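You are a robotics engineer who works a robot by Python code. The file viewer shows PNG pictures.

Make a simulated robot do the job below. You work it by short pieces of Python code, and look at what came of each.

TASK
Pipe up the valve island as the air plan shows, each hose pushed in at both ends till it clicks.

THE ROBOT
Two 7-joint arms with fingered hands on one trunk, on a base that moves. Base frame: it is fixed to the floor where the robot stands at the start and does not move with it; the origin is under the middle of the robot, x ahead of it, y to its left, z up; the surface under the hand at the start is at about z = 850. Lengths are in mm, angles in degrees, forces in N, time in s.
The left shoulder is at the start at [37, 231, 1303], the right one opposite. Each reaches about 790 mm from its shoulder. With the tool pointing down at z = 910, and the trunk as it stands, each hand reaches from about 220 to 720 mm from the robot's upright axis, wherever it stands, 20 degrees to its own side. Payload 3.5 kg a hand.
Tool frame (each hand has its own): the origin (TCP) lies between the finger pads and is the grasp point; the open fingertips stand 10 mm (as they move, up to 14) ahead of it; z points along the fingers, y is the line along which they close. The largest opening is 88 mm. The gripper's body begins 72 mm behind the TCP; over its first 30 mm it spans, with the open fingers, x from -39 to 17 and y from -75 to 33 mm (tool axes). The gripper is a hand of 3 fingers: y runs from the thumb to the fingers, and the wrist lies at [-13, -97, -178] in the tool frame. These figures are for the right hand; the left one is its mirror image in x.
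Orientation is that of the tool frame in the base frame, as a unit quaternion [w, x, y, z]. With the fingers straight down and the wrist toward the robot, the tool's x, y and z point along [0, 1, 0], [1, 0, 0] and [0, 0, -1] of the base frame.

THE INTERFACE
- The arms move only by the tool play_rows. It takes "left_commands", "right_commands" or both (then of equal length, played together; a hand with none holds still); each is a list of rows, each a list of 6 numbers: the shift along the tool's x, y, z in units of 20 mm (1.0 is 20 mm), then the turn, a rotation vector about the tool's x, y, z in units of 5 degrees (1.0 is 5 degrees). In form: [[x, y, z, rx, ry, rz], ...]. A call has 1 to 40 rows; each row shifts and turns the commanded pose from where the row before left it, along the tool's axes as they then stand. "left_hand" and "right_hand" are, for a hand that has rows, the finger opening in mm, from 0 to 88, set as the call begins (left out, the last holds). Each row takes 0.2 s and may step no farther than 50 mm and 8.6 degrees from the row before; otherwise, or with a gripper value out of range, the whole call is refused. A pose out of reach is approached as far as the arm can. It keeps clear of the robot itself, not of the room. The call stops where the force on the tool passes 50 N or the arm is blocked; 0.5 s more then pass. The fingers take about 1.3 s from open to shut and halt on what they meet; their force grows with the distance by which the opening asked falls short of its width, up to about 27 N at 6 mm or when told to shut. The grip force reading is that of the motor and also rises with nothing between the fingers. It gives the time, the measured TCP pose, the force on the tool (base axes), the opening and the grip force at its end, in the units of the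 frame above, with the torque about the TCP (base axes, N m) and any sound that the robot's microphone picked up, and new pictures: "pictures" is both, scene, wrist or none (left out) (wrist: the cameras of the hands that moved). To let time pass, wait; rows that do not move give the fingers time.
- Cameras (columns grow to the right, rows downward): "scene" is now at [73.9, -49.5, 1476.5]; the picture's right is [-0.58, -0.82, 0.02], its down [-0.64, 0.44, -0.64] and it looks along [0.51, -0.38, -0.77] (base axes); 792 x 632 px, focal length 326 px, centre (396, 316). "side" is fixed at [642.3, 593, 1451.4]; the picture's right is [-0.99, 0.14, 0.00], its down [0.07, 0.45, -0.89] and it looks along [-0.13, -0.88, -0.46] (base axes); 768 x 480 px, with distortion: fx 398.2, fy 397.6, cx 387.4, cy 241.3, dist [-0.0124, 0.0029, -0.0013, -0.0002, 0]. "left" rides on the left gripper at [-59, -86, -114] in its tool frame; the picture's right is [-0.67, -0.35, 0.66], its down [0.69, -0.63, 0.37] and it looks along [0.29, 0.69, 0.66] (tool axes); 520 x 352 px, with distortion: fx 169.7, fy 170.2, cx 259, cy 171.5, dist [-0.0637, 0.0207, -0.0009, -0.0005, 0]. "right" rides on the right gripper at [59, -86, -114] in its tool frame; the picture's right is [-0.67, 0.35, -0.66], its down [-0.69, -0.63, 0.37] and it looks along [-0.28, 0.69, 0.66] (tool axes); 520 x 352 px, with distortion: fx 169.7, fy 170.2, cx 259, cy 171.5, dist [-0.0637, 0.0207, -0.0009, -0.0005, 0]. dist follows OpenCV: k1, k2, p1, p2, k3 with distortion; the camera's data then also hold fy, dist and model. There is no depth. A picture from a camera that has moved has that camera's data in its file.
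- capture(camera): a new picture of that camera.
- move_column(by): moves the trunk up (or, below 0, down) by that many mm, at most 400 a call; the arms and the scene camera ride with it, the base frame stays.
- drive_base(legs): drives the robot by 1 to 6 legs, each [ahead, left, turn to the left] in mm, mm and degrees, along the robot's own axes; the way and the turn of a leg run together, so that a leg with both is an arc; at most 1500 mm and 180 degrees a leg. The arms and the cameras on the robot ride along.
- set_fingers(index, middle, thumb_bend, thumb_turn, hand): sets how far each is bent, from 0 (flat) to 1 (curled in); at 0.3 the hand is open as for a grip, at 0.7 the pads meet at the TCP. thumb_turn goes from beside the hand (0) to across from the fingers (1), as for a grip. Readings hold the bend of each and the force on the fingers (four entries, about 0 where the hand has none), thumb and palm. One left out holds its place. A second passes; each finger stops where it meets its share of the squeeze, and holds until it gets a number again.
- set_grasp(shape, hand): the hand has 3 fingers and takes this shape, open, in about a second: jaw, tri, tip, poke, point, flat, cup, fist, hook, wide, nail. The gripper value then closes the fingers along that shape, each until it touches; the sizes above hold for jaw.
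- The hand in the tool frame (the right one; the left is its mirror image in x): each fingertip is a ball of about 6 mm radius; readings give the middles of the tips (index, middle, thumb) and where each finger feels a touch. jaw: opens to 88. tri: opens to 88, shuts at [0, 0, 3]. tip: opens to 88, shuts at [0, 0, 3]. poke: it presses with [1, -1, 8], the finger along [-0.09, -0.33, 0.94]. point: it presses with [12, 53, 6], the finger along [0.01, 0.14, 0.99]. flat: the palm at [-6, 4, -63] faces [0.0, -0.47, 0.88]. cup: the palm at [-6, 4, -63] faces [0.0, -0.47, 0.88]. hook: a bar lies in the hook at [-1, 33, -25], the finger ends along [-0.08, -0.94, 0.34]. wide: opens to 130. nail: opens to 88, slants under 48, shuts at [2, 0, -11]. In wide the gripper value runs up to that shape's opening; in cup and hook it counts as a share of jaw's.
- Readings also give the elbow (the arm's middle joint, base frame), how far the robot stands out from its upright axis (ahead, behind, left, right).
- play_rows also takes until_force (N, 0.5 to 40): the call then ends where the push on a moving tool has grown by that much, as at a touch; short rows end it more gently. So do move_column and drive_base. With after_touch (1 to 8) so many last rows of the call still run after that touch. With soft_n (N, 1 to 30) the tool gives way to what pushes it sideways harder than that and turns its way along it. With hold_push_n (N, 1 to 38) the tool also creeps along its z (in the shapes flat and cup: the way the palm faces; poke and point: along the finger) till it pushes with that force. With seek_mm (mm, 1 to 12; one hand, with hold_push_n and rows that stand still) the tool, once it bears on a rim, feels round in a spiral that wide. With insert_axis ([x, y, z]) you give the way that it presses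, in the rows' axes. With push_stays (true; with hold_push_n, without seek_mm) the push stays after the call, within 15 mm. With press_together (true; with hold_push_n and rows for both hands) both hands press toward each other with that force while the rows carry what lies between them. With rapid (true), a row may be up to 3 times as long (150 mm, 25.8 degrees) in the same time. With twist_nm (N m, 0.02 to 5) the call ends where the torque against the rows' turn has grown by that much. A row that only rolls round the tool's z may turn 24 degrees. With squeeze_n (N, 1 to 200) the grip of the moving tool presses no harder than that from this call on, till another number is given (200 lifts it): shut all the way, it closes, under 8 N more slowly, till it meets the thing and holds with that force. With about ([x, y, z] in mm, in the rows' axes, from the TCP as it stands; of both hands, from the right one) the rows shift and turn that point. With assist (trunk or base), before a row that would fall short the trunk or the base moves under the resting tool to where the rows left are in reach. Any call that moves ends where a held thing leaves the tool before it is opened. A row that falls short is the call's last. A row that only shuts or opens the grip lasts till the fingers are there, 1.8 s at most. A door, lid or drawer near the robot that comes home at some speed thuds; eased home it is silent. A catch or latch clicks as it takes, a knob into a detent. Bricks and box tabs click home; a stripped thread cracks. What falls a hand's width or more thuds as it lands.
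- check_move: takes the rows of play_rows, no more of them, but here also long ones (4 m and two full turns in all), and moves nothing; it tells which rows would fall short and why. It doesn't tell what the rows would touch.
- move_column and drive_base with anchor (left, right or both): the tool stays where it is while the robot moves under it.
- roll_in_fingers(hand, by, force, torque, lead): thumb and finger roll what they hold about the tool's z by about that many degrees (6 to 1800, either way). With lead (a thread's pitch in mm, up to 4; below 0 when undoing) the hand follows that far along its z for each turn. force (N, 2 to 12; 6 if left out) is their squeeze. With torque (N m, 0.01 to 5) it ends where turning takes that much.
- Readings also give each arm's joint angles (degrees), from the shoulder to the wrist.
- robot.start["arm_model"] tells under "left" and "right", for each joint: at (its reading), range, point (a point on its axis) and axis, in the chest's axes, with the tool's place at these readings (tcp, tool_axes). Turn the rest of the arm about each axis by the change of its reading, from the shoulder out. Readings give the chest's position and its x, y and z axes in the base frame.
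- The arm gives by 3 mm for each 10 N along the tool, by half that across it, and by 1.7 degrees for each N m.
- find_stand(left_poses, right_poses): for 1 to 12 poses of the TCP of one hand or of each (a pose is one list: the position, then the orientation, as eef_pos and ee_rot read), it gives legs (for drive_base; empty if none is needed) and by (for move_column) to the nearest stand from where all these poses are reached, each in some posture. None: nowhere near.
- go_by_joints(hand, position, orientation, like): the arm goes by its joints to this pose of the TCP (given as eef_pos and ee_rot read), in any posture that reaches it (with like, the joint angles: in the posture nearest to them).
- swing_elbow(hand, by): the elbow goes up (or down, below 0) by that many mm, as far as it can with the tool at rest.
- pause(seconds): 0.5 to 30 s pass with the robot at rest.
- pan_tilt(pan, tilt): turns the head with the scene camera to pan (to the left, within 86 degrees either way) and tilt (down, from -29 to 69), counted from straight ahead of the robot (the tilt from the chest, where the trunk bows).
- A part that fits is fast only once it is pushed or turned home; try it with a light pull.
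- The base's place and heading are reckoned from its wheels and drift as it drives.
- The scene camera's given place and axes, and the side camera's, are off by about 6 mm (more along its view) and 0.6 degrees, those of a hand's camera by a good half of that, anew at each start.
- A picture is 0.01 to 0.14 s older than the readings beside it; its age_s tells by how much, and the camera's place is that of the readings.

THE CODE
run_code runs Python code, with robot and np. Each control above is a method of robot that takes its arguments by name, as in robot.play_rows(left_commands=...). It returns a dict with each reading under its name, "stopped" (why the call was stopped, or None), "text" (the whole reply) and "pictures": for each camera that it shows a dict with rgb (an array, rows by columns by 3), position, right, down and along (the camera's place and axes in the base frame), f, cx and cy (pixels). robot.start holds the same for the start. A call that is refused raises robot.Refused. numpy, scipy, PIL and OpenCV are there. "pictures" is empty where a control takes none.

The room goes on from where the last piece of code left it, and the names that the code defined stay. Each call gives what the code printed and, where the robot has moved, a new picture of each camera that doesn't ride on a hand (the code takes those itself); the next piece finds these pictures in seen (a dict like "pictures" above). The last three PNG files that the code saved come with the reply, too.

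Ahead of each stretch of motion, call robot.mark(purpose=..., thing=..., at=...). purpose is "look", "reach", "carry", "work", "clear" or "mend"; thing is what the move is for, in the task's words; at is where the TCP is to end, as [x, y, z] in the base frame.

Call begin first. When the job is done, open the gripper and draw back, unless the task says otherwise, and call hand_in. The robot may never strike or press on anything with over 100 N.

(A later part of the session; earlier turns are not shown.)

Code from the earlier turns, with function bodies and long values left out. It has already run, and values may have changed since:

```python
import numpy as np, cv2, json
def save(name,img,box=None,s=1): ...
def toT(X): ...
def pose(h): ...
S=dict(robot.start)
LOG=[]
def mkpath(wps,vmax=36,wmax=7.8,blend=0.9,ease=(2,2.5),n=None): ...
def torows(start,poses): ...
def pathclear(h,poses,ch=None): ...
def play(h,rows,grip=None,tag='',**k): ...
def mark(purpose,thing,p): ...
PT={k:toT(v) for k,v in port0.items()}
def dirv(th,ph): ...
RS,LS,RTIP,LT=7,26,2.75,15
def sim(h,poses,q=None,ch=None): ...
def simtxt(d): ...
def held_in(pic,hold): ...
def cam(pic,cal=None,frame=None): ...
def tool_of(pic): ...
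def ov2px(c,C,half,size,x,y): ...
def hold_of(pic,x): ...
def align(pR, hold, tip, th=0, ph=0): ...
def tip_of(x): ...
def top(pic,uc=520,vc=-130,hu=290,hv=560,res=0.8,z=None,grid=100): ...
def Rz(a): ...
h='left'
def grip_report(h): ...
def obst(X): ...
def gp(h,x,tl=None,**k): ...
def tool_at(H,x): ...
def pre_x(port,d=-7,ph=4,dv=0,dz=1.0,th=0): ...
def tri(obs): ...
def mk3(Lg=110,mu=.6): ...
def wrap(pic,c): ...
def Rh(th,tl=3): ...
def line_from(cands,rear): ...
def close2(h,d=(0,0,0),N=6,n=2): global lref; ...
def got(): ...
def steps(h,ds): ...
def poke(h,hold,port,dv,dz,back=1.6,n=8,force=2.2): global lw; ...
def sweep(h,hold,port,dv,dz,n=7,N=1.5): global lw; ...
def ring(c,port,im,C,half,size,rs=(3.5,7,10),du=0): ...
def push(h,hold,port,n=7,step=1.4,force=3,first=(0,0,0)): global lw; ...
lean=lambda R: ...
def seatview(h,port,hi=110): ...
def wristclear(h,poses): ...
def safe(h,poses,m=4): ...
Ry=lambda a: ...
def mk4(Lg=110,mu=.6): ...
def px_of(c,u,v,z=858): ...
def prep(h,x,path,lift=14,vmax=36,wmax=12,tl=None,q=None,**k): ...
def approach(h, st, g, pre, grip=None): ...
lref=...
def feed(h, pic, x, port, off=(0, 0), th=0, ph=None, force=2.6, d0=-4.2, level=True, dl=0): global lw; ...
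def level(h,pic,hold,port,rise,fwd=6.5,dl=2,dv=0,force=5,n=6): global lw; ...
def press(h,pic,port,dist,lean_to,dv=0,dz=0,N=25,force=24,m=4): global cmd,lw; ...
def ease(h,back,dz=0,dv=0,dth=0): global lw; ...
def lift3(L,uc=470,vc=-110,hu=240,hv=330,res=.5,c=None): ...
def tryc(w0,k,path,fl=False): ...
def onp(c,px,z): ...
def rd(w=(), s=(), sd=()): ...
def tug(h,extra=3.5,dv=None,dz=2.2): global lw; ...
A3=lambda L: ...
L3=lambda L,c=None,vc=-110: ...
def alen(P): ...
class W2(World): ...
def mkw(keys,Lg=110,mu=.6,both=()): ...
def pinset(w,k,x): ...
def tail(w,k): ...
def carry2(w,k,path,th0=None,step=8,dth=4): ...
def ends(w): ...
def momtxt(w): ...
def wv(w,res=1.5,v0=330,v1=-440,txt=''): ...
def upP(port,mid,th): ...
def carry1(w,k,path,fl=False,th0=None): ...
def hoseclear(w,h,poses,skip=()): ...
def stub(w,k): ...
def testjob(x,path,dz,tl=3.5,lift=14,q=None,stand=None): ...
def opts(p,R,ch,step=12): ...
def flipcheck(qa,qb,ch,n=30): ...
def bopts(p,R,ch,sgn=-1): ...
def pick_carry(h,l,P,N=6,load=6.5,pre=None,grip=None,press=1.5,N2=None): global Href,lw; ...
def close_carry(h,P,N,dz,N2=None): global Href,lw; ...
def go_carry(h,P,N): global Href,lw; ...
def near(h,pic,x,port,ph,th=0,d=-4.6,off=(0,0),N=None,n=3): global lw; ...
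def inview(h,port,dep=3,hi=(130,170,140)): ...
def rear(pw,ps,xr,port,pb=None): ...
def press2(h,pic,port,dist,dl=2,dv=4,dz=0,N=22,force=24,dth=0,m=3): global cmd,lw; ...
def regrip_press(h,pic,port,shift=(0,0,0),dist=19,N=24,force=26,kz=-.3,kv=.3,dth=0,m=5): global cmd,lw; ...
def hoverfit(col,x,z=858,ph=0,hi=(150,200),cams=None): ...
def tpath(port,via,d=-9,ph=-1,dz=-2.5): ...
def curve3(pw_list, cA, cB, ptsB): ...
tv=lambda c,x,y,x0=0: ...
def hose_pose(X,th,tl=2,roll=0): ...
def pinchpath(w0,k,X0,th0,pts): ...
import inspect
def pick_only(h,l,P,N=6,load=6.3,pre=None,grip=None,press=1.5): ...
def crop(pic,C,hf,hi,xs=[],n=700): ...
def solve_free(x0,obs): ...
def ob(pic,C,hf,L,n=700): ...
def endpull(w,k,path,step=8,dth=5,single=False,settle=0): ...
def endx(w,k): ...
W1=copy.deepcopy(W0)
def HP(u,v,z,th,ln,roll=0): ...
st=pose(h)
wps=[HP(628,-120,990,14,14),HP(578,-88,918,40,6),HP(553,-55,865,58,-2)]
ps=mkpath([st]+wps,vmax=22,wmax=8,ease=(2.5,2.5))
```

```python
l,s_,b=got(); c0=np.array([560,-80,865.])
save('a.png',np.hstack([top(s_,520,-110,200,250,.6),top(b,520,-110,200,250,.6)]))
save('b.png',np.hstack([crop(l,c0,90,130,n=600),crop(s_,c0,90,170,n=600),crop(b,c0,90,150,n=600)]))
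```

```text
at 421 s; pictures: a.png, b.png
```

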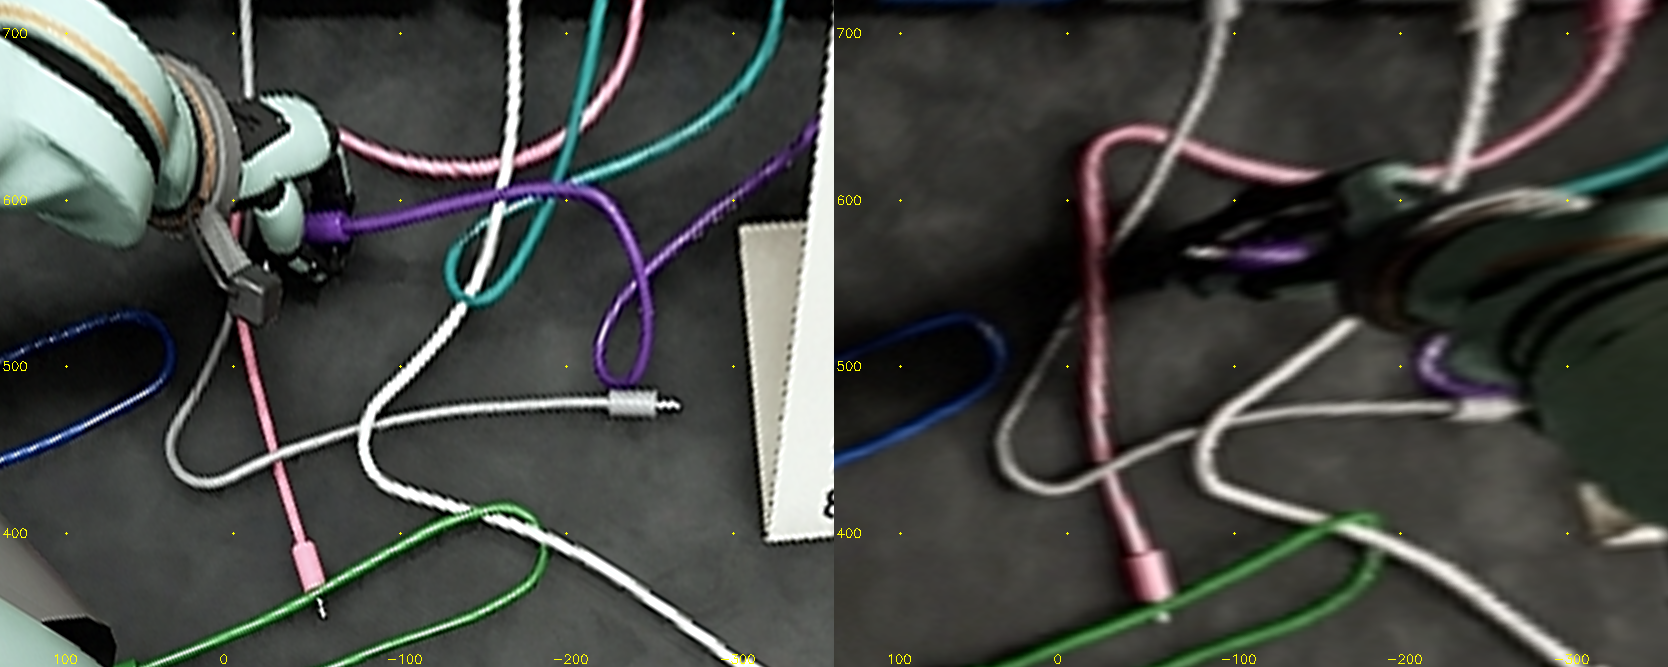

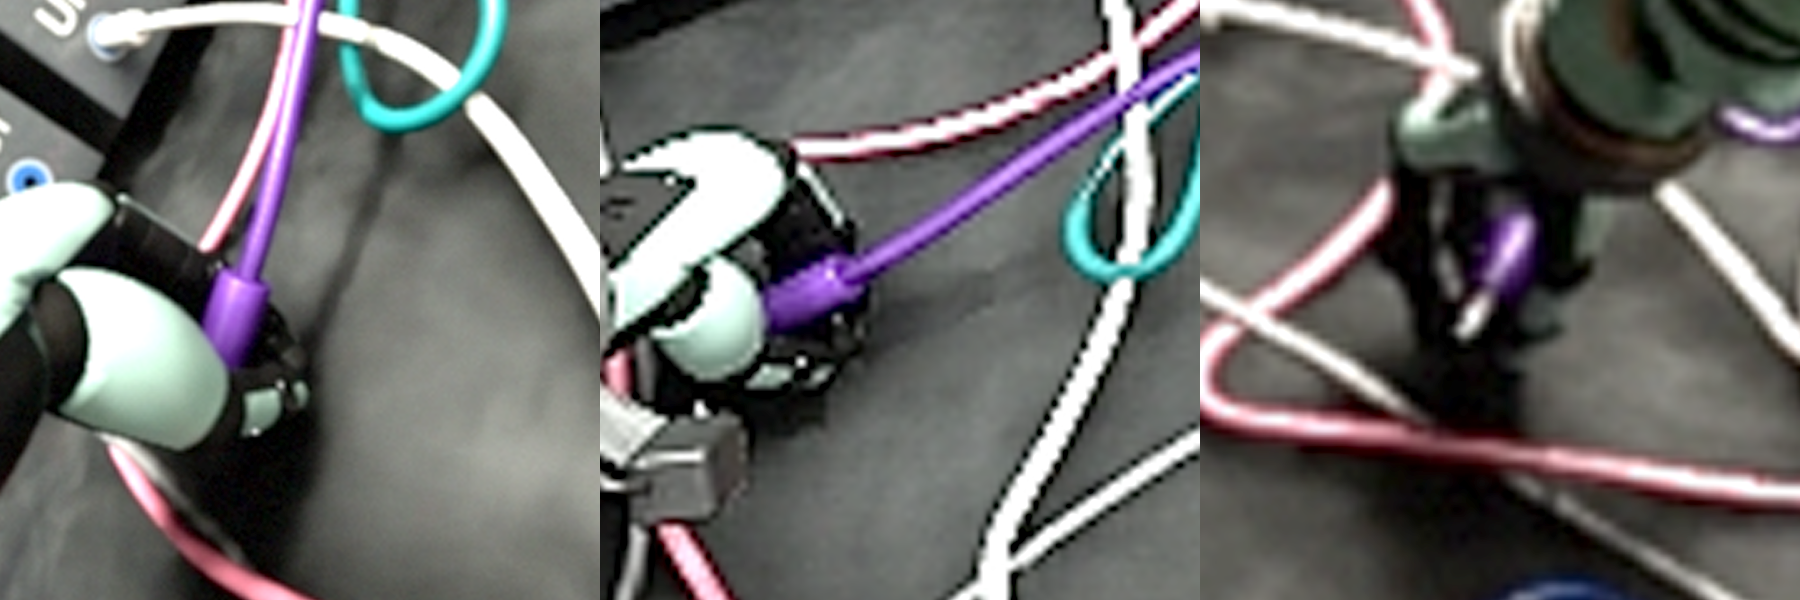

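```python
obs=ob(l,c0,90,[('pt',245,288,-13,.8),('ln',225,355,1)],600)+ob(s_,c0,90,[('pt',243,277,-13,.8),('ln',175,312,1)],600)+ob(b,c0,90,[('pt',265,335,28,1.2),('ln',300,270,1),('ln',320,225,1)],600)
xc=solve_free(np.array([560,-55,885,100,-25.]),obs); hc=hold_of(l,xc); print(hc['C'].round(1),hc['a'].round(2),'tip',tip_of(xc).round(1))
save('b.png',np.hstack([crop(l,xc[:3],50,130,[xc],600),crop(s_,xc[:3],50,170,[xc],600),crop(b,xc[:3],50,150,[xc],600)]))
for pw,ps_ in [((262,225),(310,238)),((290,110),(430,168)),((305,20),(540,100))]:
    print(np.round(tri([cam(l),cam(s_)],[ov2px(cam(l),c0,90,600,*pw),ov2px(cam(s_),c0,90,600,*ps_)])[0],1) if False else '',end='')
print(curve3([ov2px(cam(l),c0,90,600,*p) for p in [(250,270),(262,225),(275,170),(290,110),(305,20)]],cam(l),cam(s_),[ov2px(cam(s_),c0,90,600,*p) for p in [(243,277),(310,238),(430,168),(540,100),(598,62)]]).round(1))
```

```text
x [555.8 -60.7 889.3  83.2 -14.8] sd [0.8 0.6 1.  2.8 3.8] res [-0.6 -0.1 -0.8  0.4  0.7  1.   0.  -0.  -0.7 -0.1]
[ -4.7   5.4 -23.9] [ 0.9 -0.4  0.2] tip [559.  -33.9 882.2]
[[ 559.4  -79.3  888.5    0. ]
 [ 557.9  -91.   892.5    0. ]
 [ 554.  -103.7  899.5    0. ]
 [ 551.1 -117.3  905.5    0. ]
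 [ 541.3 -130.2  920.     0. ]]
at 421 s; pictures: b.png
```

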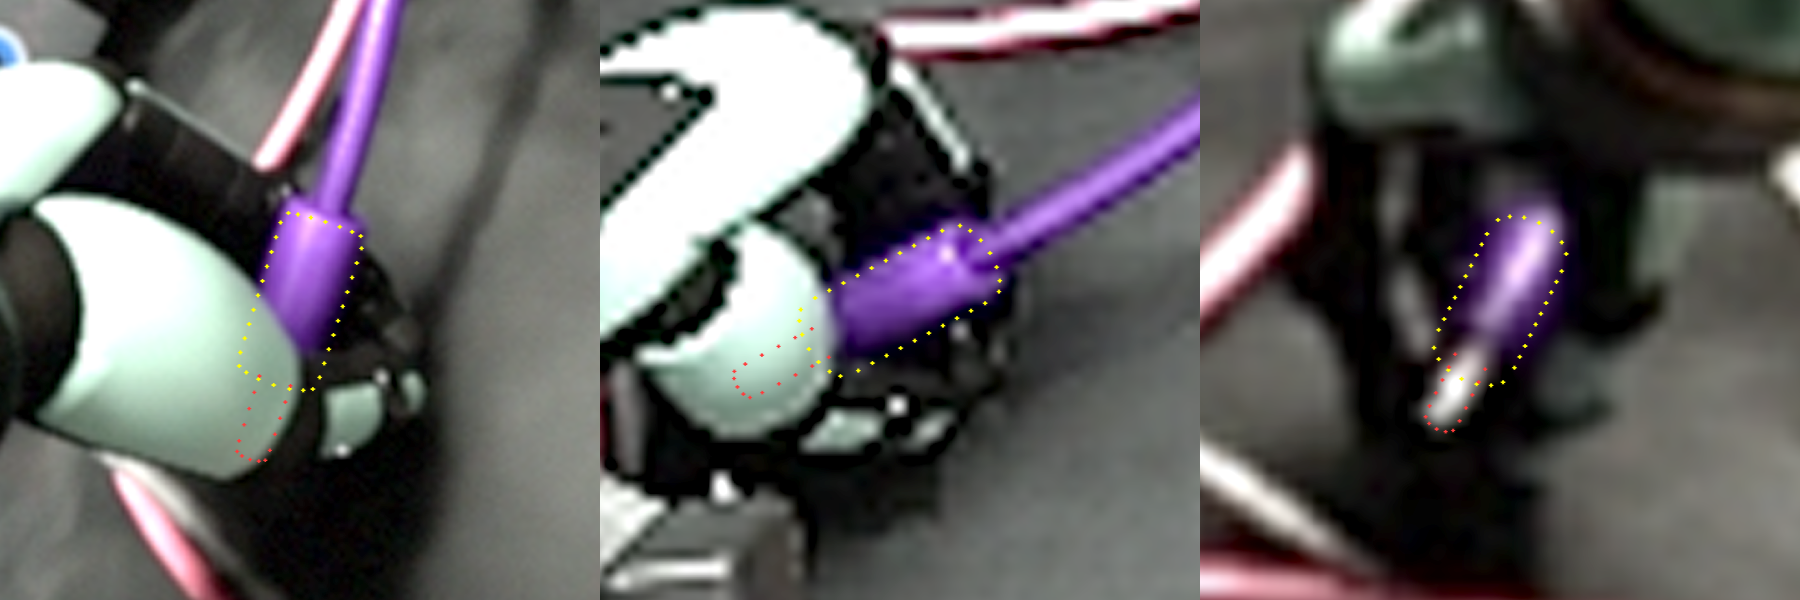

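```python
st=pose(h); wps=[HP(553,-58,866,66,-5),HP(555,-88,881,84,-20)]
ps=[st,st]+mkpath([st]+wps,vmax=12,wmax=7,ease=(2,2)); print(len(ps),simtxt(sim(h,ps)),hoseclear(W1,h,ps,skip=('purple',)))
if safe(h,ps):
    mark('mend','purple hose behind its sleeve',ps[-1][0]); r=play(h,torows(st,ps),grip=32,pictures='wrist'); lw=wrap(r['pictures'][h],h); grip_report(h); print(r.get('heard'))
```

```text
9 err 0.000 arm 158(row 8) hand 26 self 220 limit 35 q4min 106 q6min 37 dq 4 end [-20, 58, -11, 109, 29, -47, 96] {}
  clear (26, 'table', 6) wrist 179.5 
left T [556.5 -90.  880.9] q [-20.  58. -11. 109.  29. -48.  95.] elbow [ 324.  223. 1149.] F [ 0.5 -1.  -0.6] w 32.2 gf 0.1 t 424.2
   {"left joints allow a turn about the tool's z of": [310.0, -170.0]}
  F [0.1, 0.0, 0.0] tips [[-4.8, 22.0, 2.5], [9.0, 21.3, 3.8], [-0.2, -22.7, 2.3]] touch-tip [None, None, None]
None
at 424 s; pictures: scene, side
```

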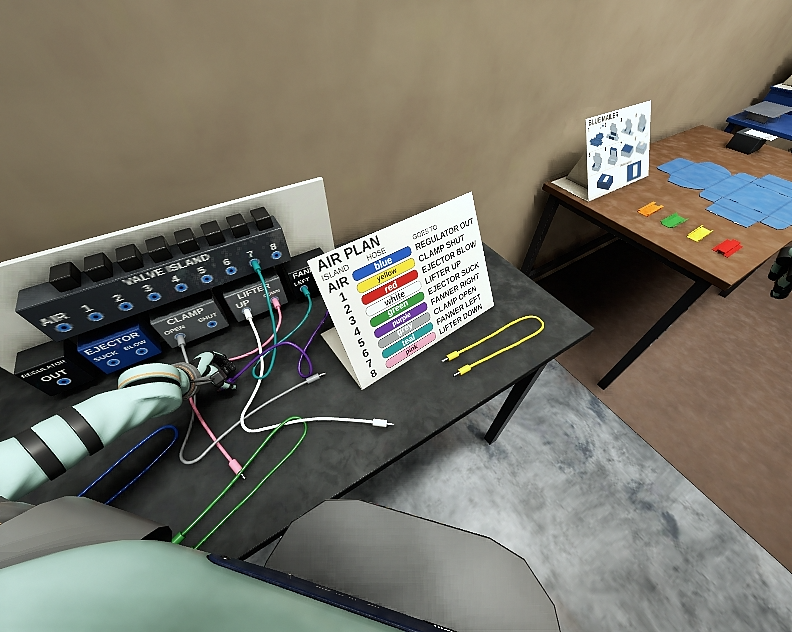

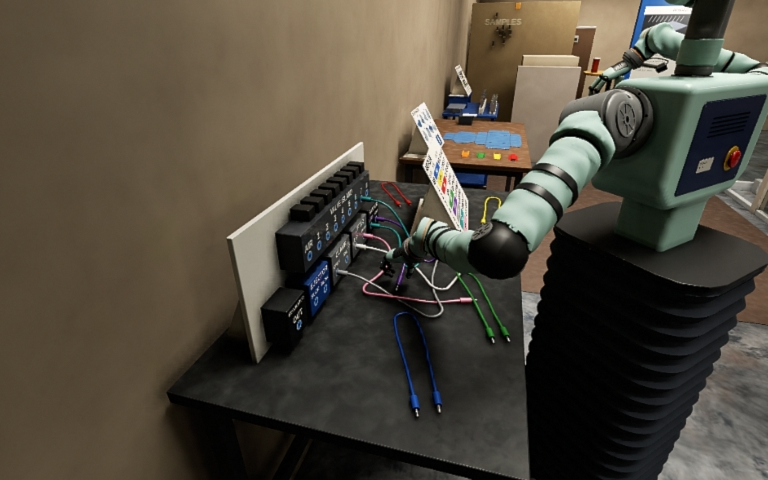

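```python
l,s_,b=got(); c0=np.array([556,-72,872.]); ex=[]
save('a.png',np.hstack([top(s_,520,-110,200,250,.6),top(b,520,-110,200,250,.6)]))
save('b.png',np.hstack([crop(l,c0,60,130,n=600),crop(s_,c0,60,170,n=600),crop(b,c0,60,150,n=600)]))
```

```text
at 424 s; pictures: a.png, b.png
```

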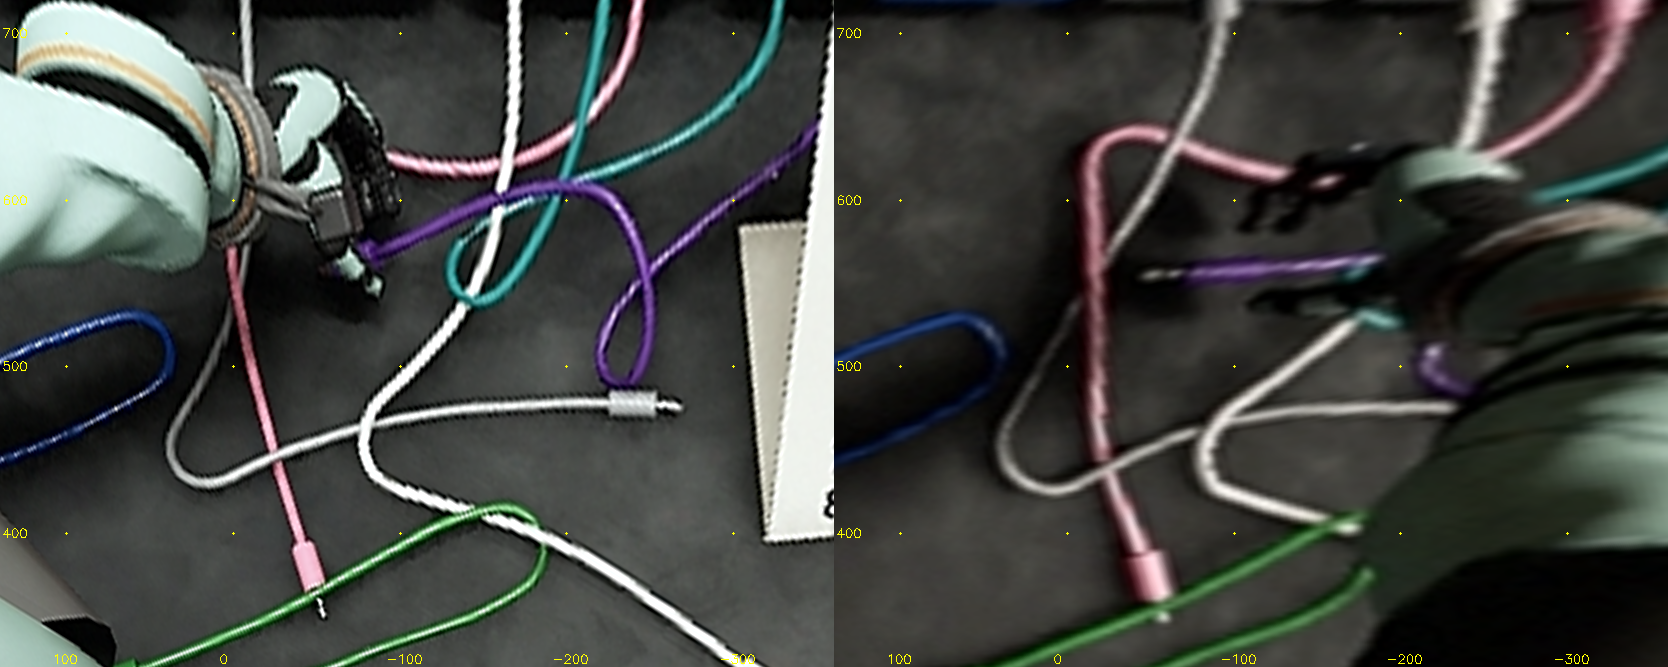

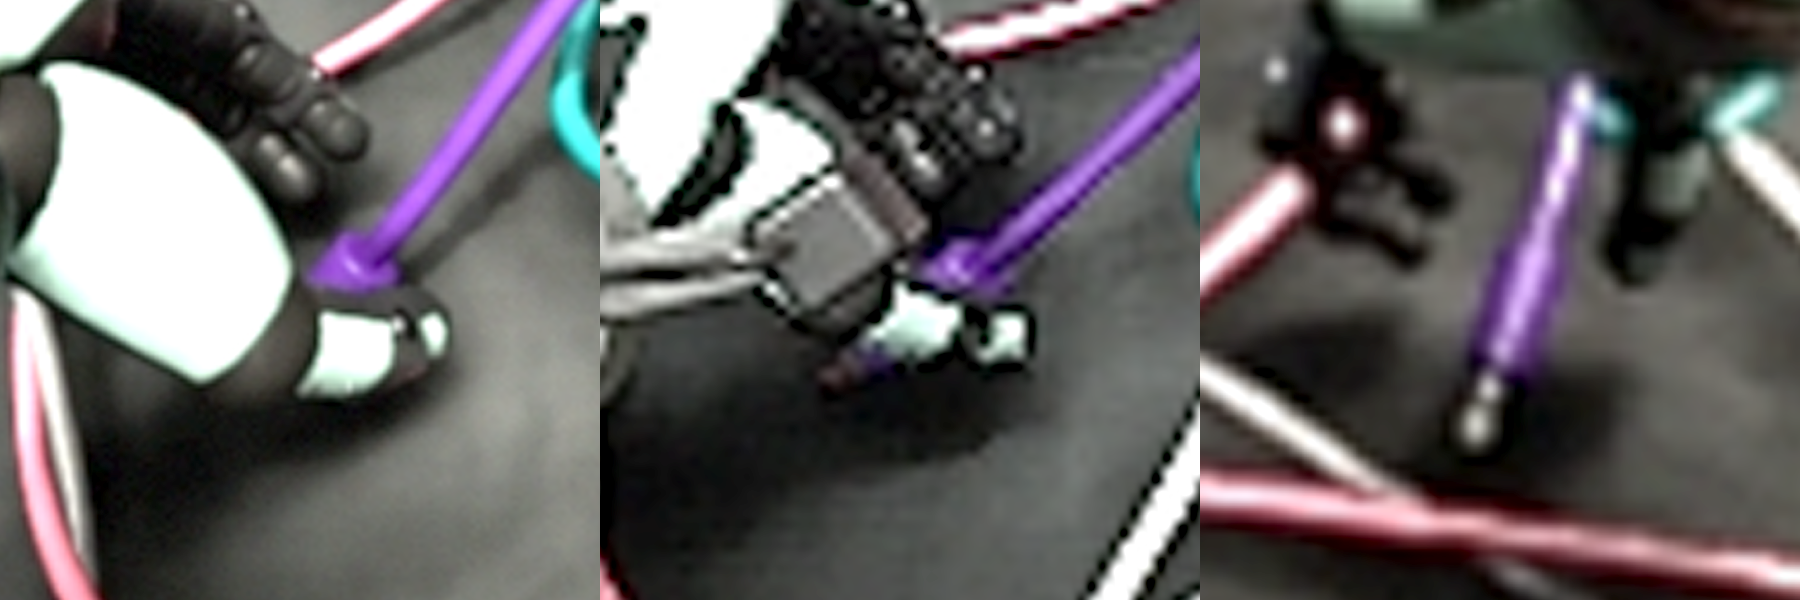

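```python
obs=ob(l,c0,60,[('pt',367,262,-13,.6),('ln',405,215,.8)],600)+ob(s_,c0,60,[('pt',378,272,-13,.8),('pt',232,378,28,1.2),('ln',430,228,1)],600)+ob(b,c0,60,[('pt',275,432,28,1.2),('ln',308,350,.7),('ln',335,262,.7),('ln',352,205,1)],600)
xc=solve_free(np.array([556,-66,867,88,-27.]),obs); hc=hold_of(l,xc); print(hc['C'].round(1),hc['a'].round(2),'tip',tip_of(xc).round(1))
save('b.png',np.hstack([crop(l,c0,60,130,[xc],600),crop(s_,c0,60,170,[xc],600),crop(b,c0,60,150,[xc],600)]))
hp=curve3([ov2px(cam(l),c0,60,600,*p) for p in [(385,240),(405,215),(430,183),(460,143),(500,80)]],cam(l),cam(b),[ov2px(cam(b),c0,60,600,*p) for p in [(335,262),(352,205),(368,140),(380,90)]]); print(hp.round(1))
p,R=tool_of(l); print(((hp[:,:3]-p)@R).round(1))
hp=curve3([ov2px(cam(s_),c0,60,600,*p) for p in [(400,253),(430,228),(470,190),(520,145)]],cam(s_),cam(b),[ov2px(cam(b),c0,60,600,*p) for p in [(335,262),(352,205),(368,140),(380,90)]]); print(hp.round(1)); print(((hp[:,:3]-p)@R).round(1))
```

```text
x [553.  -76.5 869.   83.  -31.2] sd [0.5 0.4 1.  1.6 1.7] res [-0.3  0.2  0.6 -0.  -0.3  0.7  1.9  0.   0.2 -1.1 -1.4 -0.3  0.4]
[16.3 -5.1  6.7] [1.  0.  0.2] tip [556.  -52.7 854.5]
[[ 551.2  -93.1  879.     0. ]
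 [ 551.2  -99.   882.     0. ]
 [ 551.3 -106.1  885.5    0. ]
 [ 551.4 -114.6  890.     0. ]
 [ 555.7 -127.5  892.5    1.5]]
[[ -2.8  -5.2   2.9]
 [ -9.3  -4.6   2.1]
 [-17.2  -3.7   1.2]
 [-26.6  -2.7  -0.3]
 [-39.1   2.9   1.6]]
[[ 551.3  -92.8  878.5    0. ]
 [ 551.3  -99.9  882.     0. ]
 [ 551.2 -109.9  888.     0. ]
 [ 552.  -121.9  893.5    0.2]]
[[ -2.3  -5.1   3.3]
 [-10.2  -4.4   2.4]
 [-21.6  -3.4   0.1]
 [-34.5  -1.3  -1.1]]
at 424 s; pictures: b.png
```

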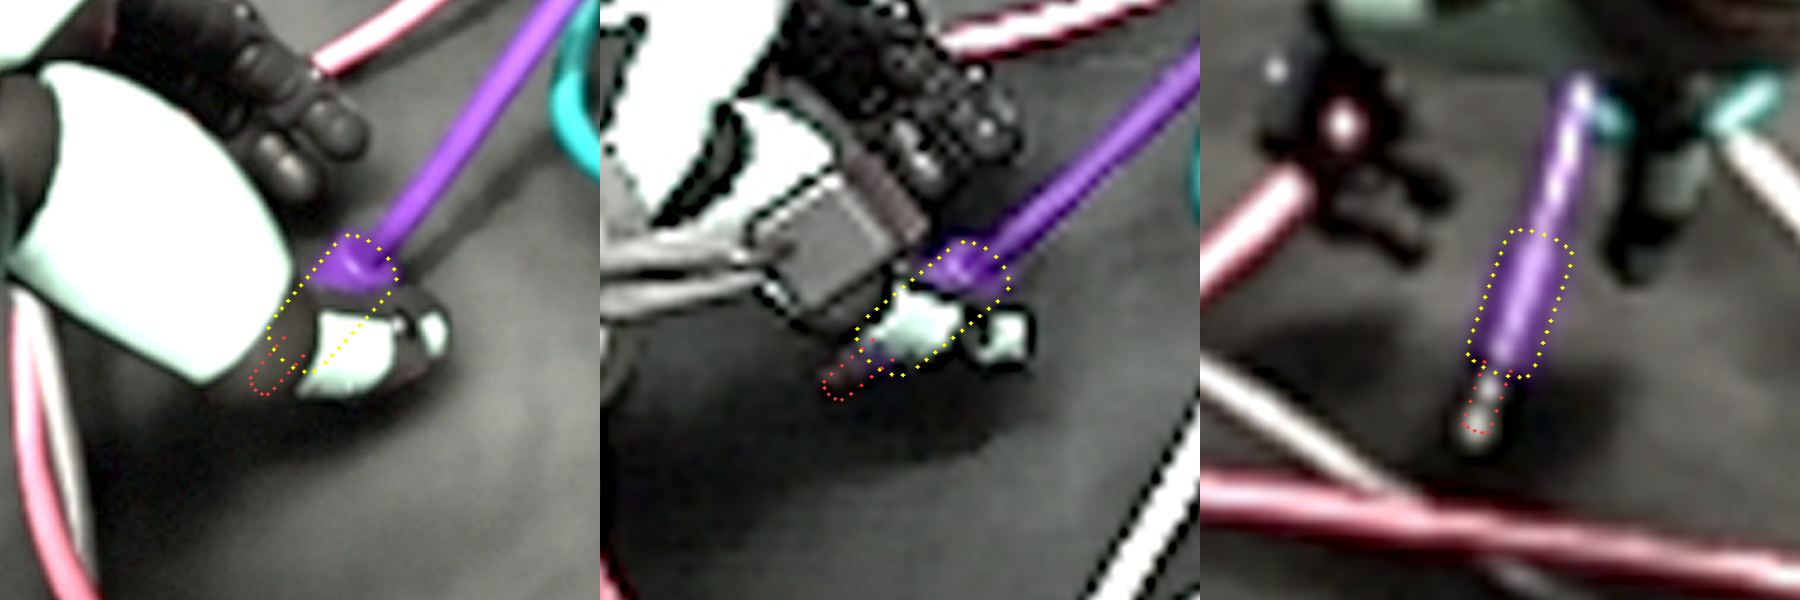

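```python
p,R=tool_of(l); R2=Rz(3)@R; e=(p+R@[-12.6,-3.4,1.0],R2); ps=[(p+(e[0]-p)*.55,Rz(1.7)@R),e]
if safe(h,ps):
    r=play(h,torows((p,R),ps),grip=20); 
    close2(h,(0,0,0),8,n=3); print(S['left_grip_force'],S['left_gripper_width'],S[h+'_ft_force']); lw=lref
```

```text
clear (41, 'table', 6) wrist 197.3 
left T [ 550.8 -100.3  883.6] q [-18.  55. -11. 111.  28. -54. 100.] elbow [ 322.  211. 1138.] F [ 0.7 -0.7 -0.8] w 21.8 gf 0.0 t 425.0
   {"left joints allow a turn about the tool's z of": [310.0, -170.0]}
left T [ 551.  -100.1  883.7] q [-18.  55. -11. 111.  28. -54. 100.] elbow [ 322.  211. 1138.] F [ 0.4  0.6 -0.3] w 0.0 gf 7.8 t 426.9
   {'left_mean force': [0.15, -0.11, 0.11], 'right_mean force': [0.0, -0.06, -0.15], "left joints allow a turn about the tool's z of": [310.0, -170.0]}
  F [0.0, 0.0, 0.1] tips [[-5.7, 4.7, 3.1], [8.8, 2.9, 4.5], [0.1, -11.0, 2.4]] touch-tip [None, None, None]
7.8 0.0 [0.6, 0.4, -0.3]
at 427 s; pictures: scene, side
```

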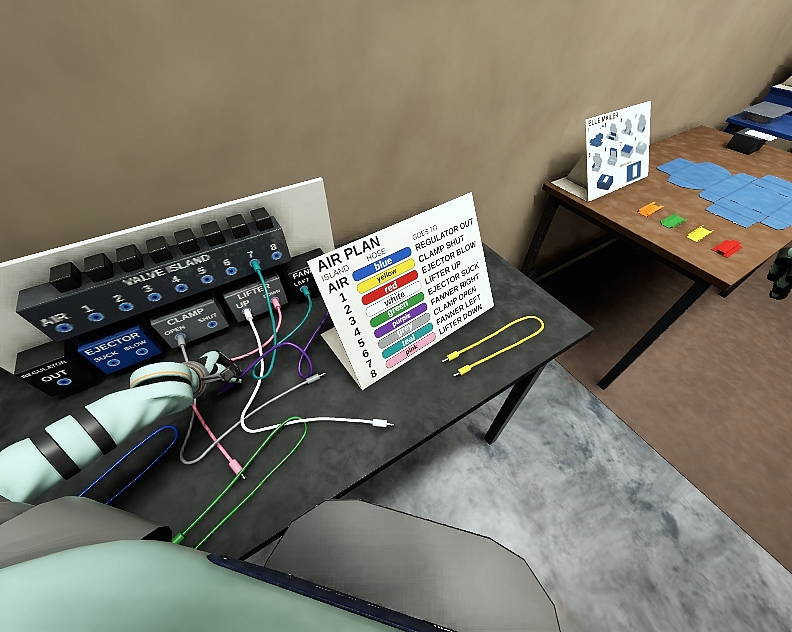

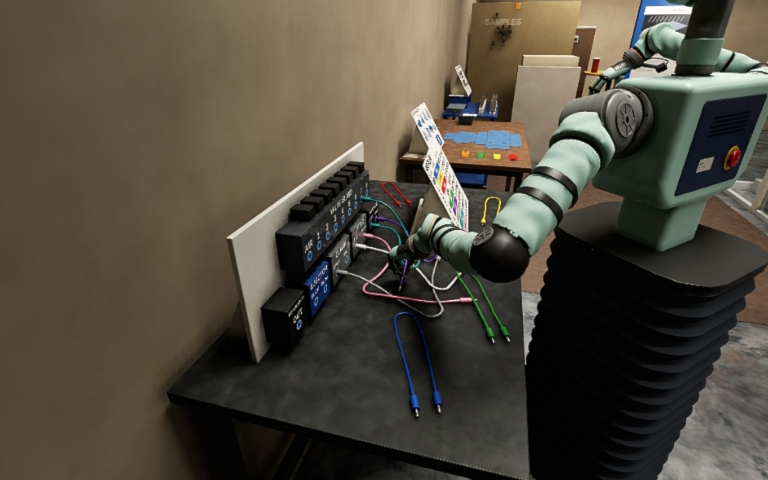

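```python
l,s_,b=got(); c0=np.array([553,-82,874.])
save('b.png',np.hstack([crop(l,c0,45,130,[xc],600),crop(s_,c0,45,170,[xc],600),crop(b,c0,45,150,[xc],600)]))
```

```text
at 427 s; pictures: b.png
```

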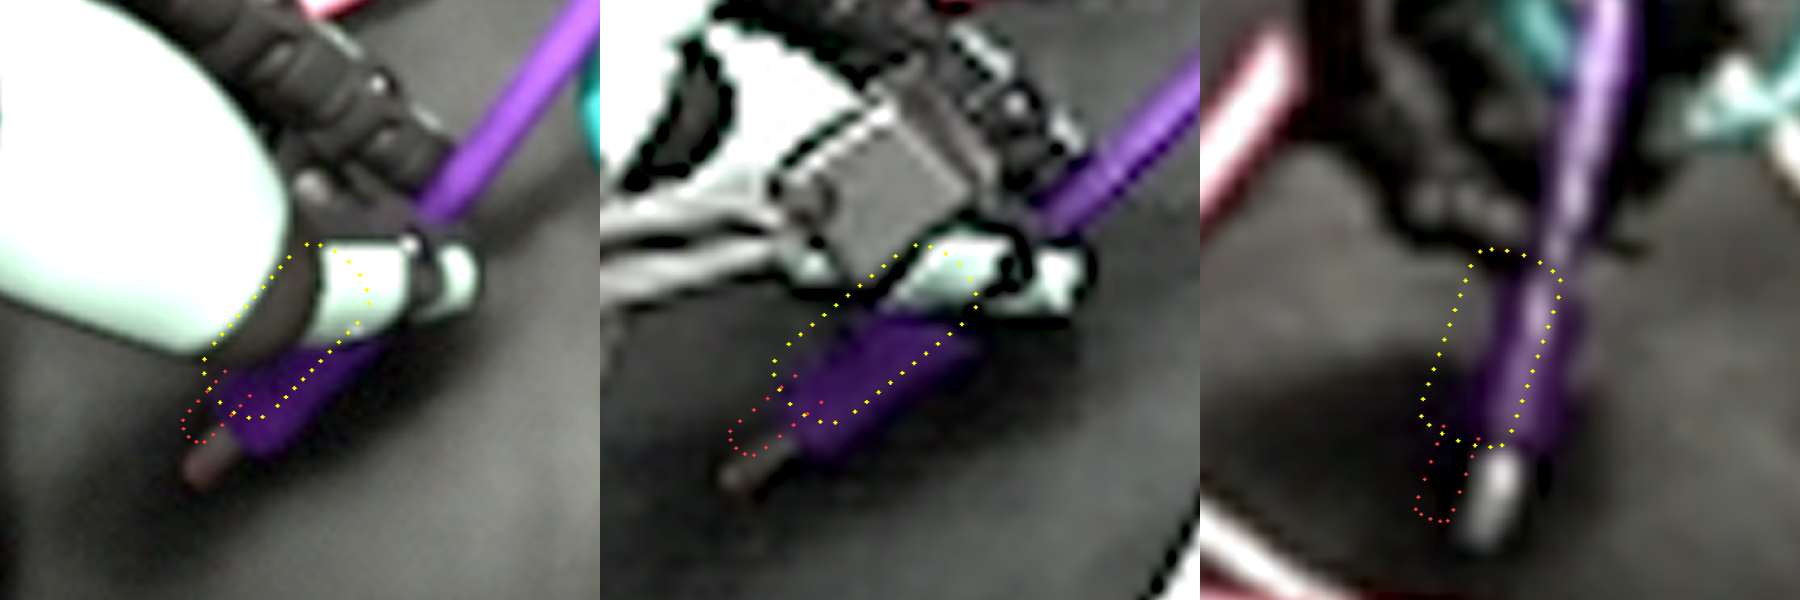

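```python
obs=ob(l,c0,45,[('pt',192,478,28,.6),('pt',237,432,13,.8),('ln',300,372,.8)],600)+ob(s_,c0,45,[('pt',126,488,28,.9),('ln',205,425,.7),('ln',310,340,.8)],600)+ob(b,c0,45,[('pt',278,545,28,1.),('ln',302,460,.6),('ln',338,300,.7)],600)
xc=solve_free(np.array([549,-74,869,84,-30.]),obs); H=hold_of(l,xc); print(H['C'].round(1),H['a'].round(2),'tip',tip_of(xc).round(1))
save('b.png',np.hstack([crop(l,c0,45,130,[xc],600),crop(s_,c0,45,170,[xc],600),crop(b,c0,45,150,[xc],600)]))
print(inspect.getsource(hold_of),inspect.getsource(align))
```

```text
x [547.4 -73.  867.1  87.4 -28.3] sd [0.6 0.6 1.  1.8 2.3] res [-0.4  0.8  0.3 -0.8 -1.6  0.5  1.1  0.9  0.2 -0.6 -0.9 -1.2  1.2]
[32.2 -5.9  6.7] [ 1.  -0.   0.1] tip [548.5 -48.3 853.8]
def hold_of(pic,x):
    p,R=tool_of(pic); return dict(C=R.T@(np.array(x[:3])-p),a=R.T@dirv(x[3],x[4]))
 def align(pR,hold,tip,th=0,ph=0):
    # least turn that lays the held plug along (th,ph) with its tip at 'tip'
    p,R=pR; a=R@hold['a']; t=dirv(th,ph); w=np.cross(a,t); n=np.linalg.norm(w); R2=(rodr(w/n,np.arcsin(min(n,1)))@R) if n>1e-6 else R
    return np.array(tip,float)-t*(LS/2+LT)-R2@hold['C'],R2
at 427 s; pictures: b.png
```

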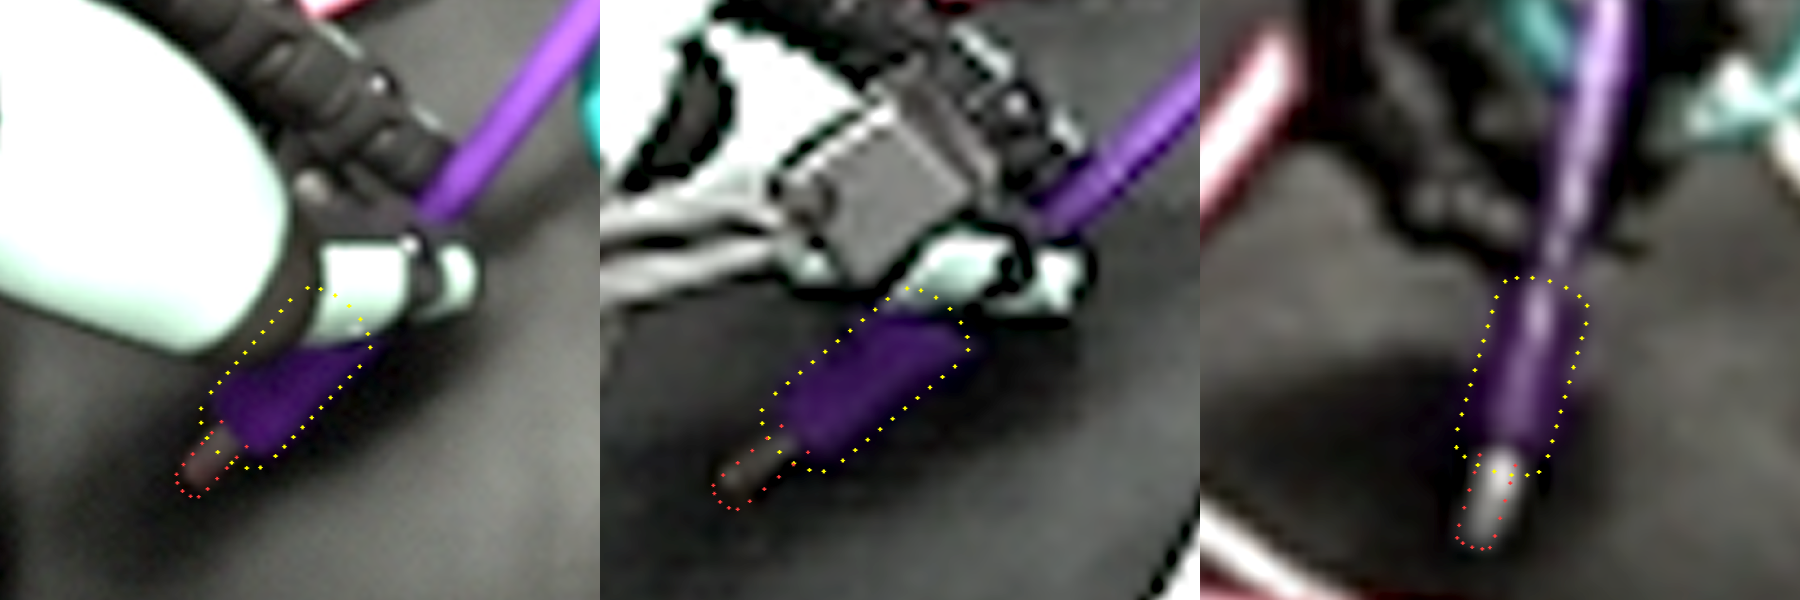

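```python
st=tool_of(l); H['R']=Ry(-xc[4])@Rz(-xc[3])@st[1]
chk=tool_at(H,xc); print((chk[0]-st[0]).round(2),np.abs(chk[1]-st[1]).max())
path=[(549,-72,890,84,-20),(585,-85,960,52,5),(632,-118,1010,16,16),pre_x('5',d=-14,th=0,ph=13,dz=-1)]
ps=mkpath([st]+[tool_at(H,w) for w in path],vmax=28,wmax=10,ease=(3,2.5),blend=.8); print(len(ps),simtxt(sim(h,ps)),hoseclear(W1,h,ps,skip=('purple',)),lean(ps[-1][1]))
if safe(h,ps):
    mark('carry','purple hose end to port 5',ps[-1][0]); r=play(h,torows(st,ps),rapid=True,pictures='wrist'); lw=wrap(r['pictures'][h],h); grip_report(h); print(r.get('heard'))
```

```text
[0. 0. 0.] 3.3306690738754696e-16
13 err 0.000 arm 127(row 12) hand 46 self 202 limit 24 q4min 103 q6min 22 dq 27 end [20, 94, -47, 103, 97, -23, -32] {} 21.711333500507784
  clear (46, 'table', 6) wrist 109.0 
left T [ 634.9 -135.5 1013.4] q [ 19.  95. -46. 103.  98. -22. -33.] elbow [ 440.  172. 1323.] F [ 0.1  0.2 -0.5] w 0.0 gf 8.0 t 430.0
   {"left joints allow a turn about the tool's z of": [230.0, 0.0]}
  F [0.0, 0.0, 0.0] tips [[-5.7, 4.7, 3.1], [10.8, 4.1, 3.5], [-0.5, -9.7, 4.3]] touch-tip [None, None, None]
None
at 430 s; pictures: scene, side
```

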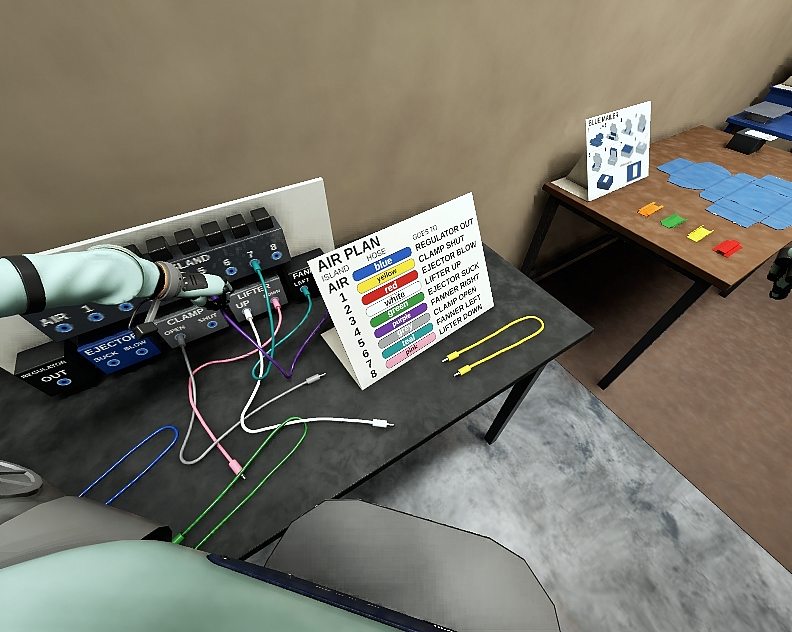

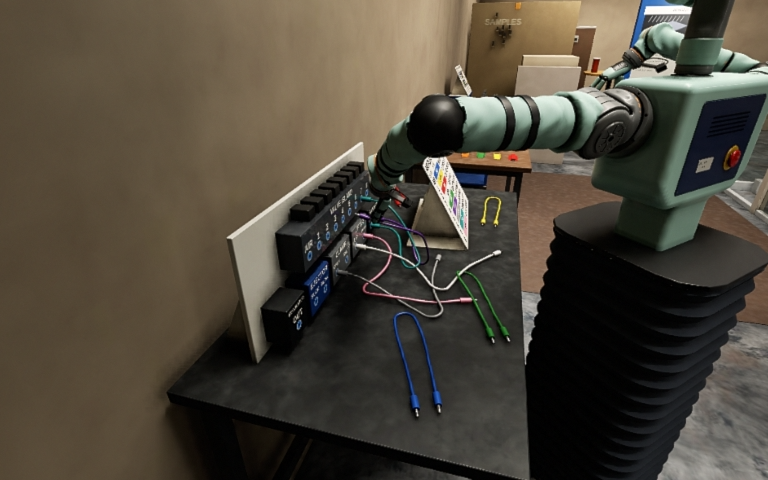

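```python
def look3(H,port,hf=35,hi=(130,170,140),x=None):
    global c0,ex,HF
    x0=held_in(l,H); c0=x0[:3]+dirv(x0[3],x0[4])*14; ex=[(PT[port],3.5)]; HF=(hf,hf,hf+8); x=x0 if x is None else x
    print('nominal',x0.round(1),'tip',(tip_of(x0)-PT[port]).round(1))
    save('a.png',np.hstack([crop(p_,c0,f_,h_,[x],600) for p_,f_,h_ in zip((l,s_,b),HF,hi)])); return x0
def rd3(w=(),s=(),sd=()):
    sh=lambda L,d:[(e[0],e[1]-d)+tuple(e[2:]) for e in L]
    return ob(l,c0,HF[0],w,600)+ob(s_,c0,HF[1],sh(s,600),600)+ob(b,c0,HF[2],sh(sd,1200),600)
l,s_,b=got(); x0=look3(H,'5')
```

```text
nominal [ 667.6 -129.7 1019.8    0.2   13.2] tip [-13.1   1.5  -1.8]
at 430 s; pictures: a.png
```

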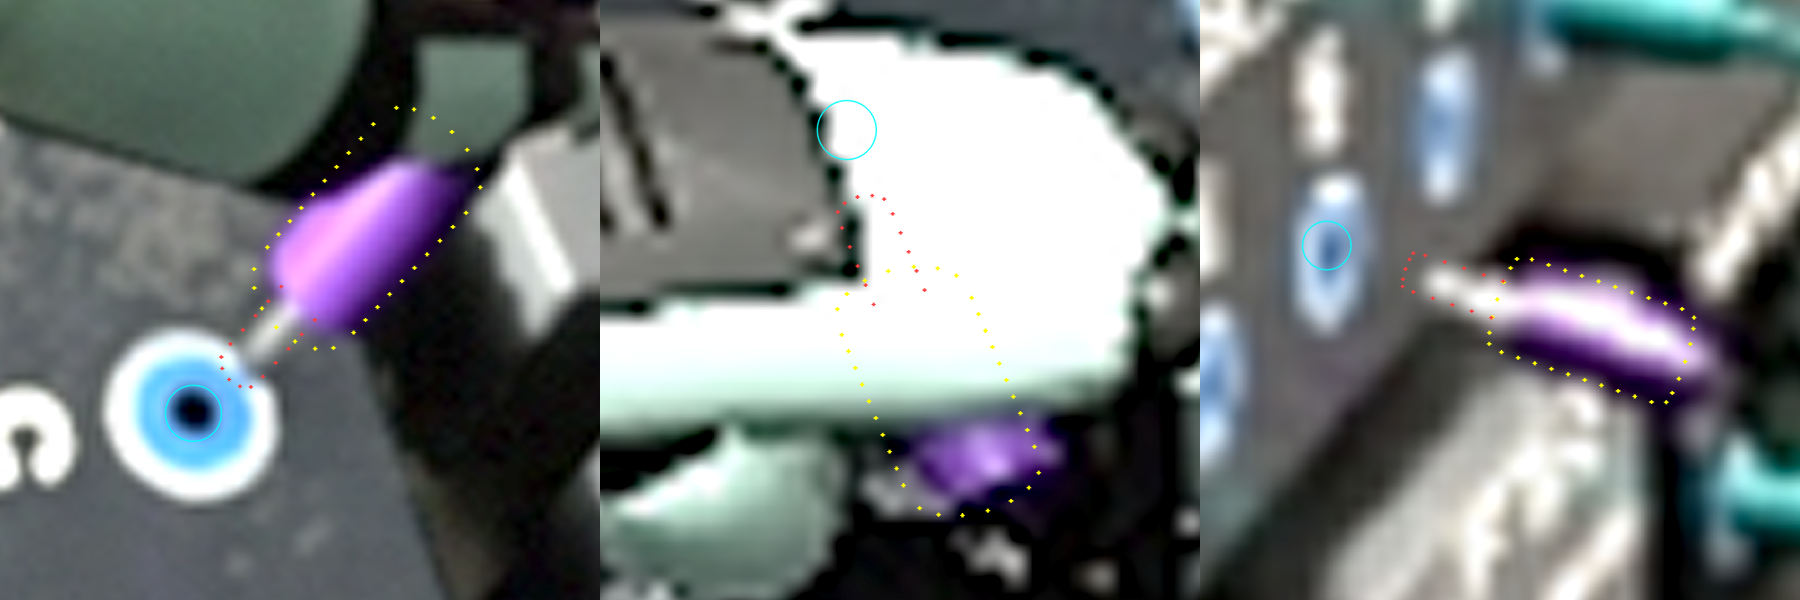

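```python
obs=rd3(w=[('pt',246,360,28,.5),('pt',297,305,13,.7),('ln',400,210,.7)],s=[('ln',985,455,.8)],sd=[('pt',1425,278,28,.9),('ln',1490,300,.6),('ln',1600,330,.6),('ln',1690,360,.8)])
x=solve_free(x0,obs); print((tip_of(x)-PT['5']).round(1),hold_of(l,x)['C'].round(1)); _=look3(H,'5',x=x)
```

```text
x [ 667.  -130.2 1019.2    1.7   13.6] sd [0.9 0.4 0.4 1.6 1.6] res [-0.3  1.   2.1 -2.5 -2.7  1.8 -1.9 -0.8 -0.4  0.9  0.6]
[-13.7   1.7  -2.2] [31.4 -5.4  7. ]
nominal [ 667.6 -129.7 1019.8    0.2   13.2] tip [-13.1   1.5  -1.8]
at 430 s; pictures: a.png
```

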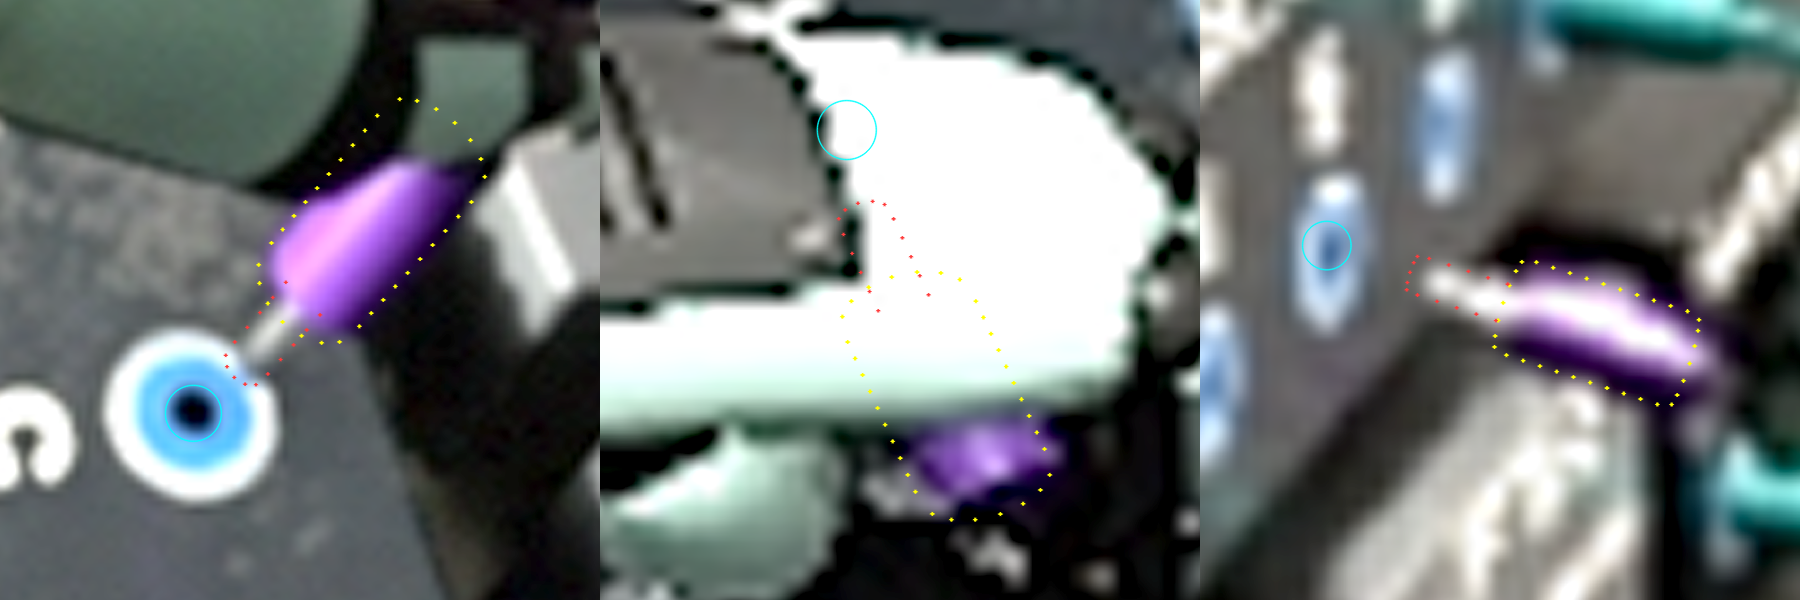

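```python
print(LS,LT); mark('work','purple hose into port 5',PT['5']+[-45,0,0]); hold=near(h,l,x,'5',4,th=0,d=-4.2,off=(0,0))
```

```text
26 15
  clear (48, 'island', 3) wrist 91.5 
left T [ 642.7 -135.7 1027.6] q [ 23.  93. -44.  94. 126. -37. -48.] elbow [ 445.  160. 1316.] F [-1.  -0.2 -0.7] w 0.0 gf 8.1 t 431.4
   {"left joints allow a turn about the tool's z of": [210.0, -10.0]}
  F [0.1, 0.0, 0.1] tips [[-5.7, 4.7, 3.1], [10.8, 4.1, 3.5], [-0.5, -9.7, 4.3]] touch-tip [None, None, None]
at 431 s; pictures: scene, side
```

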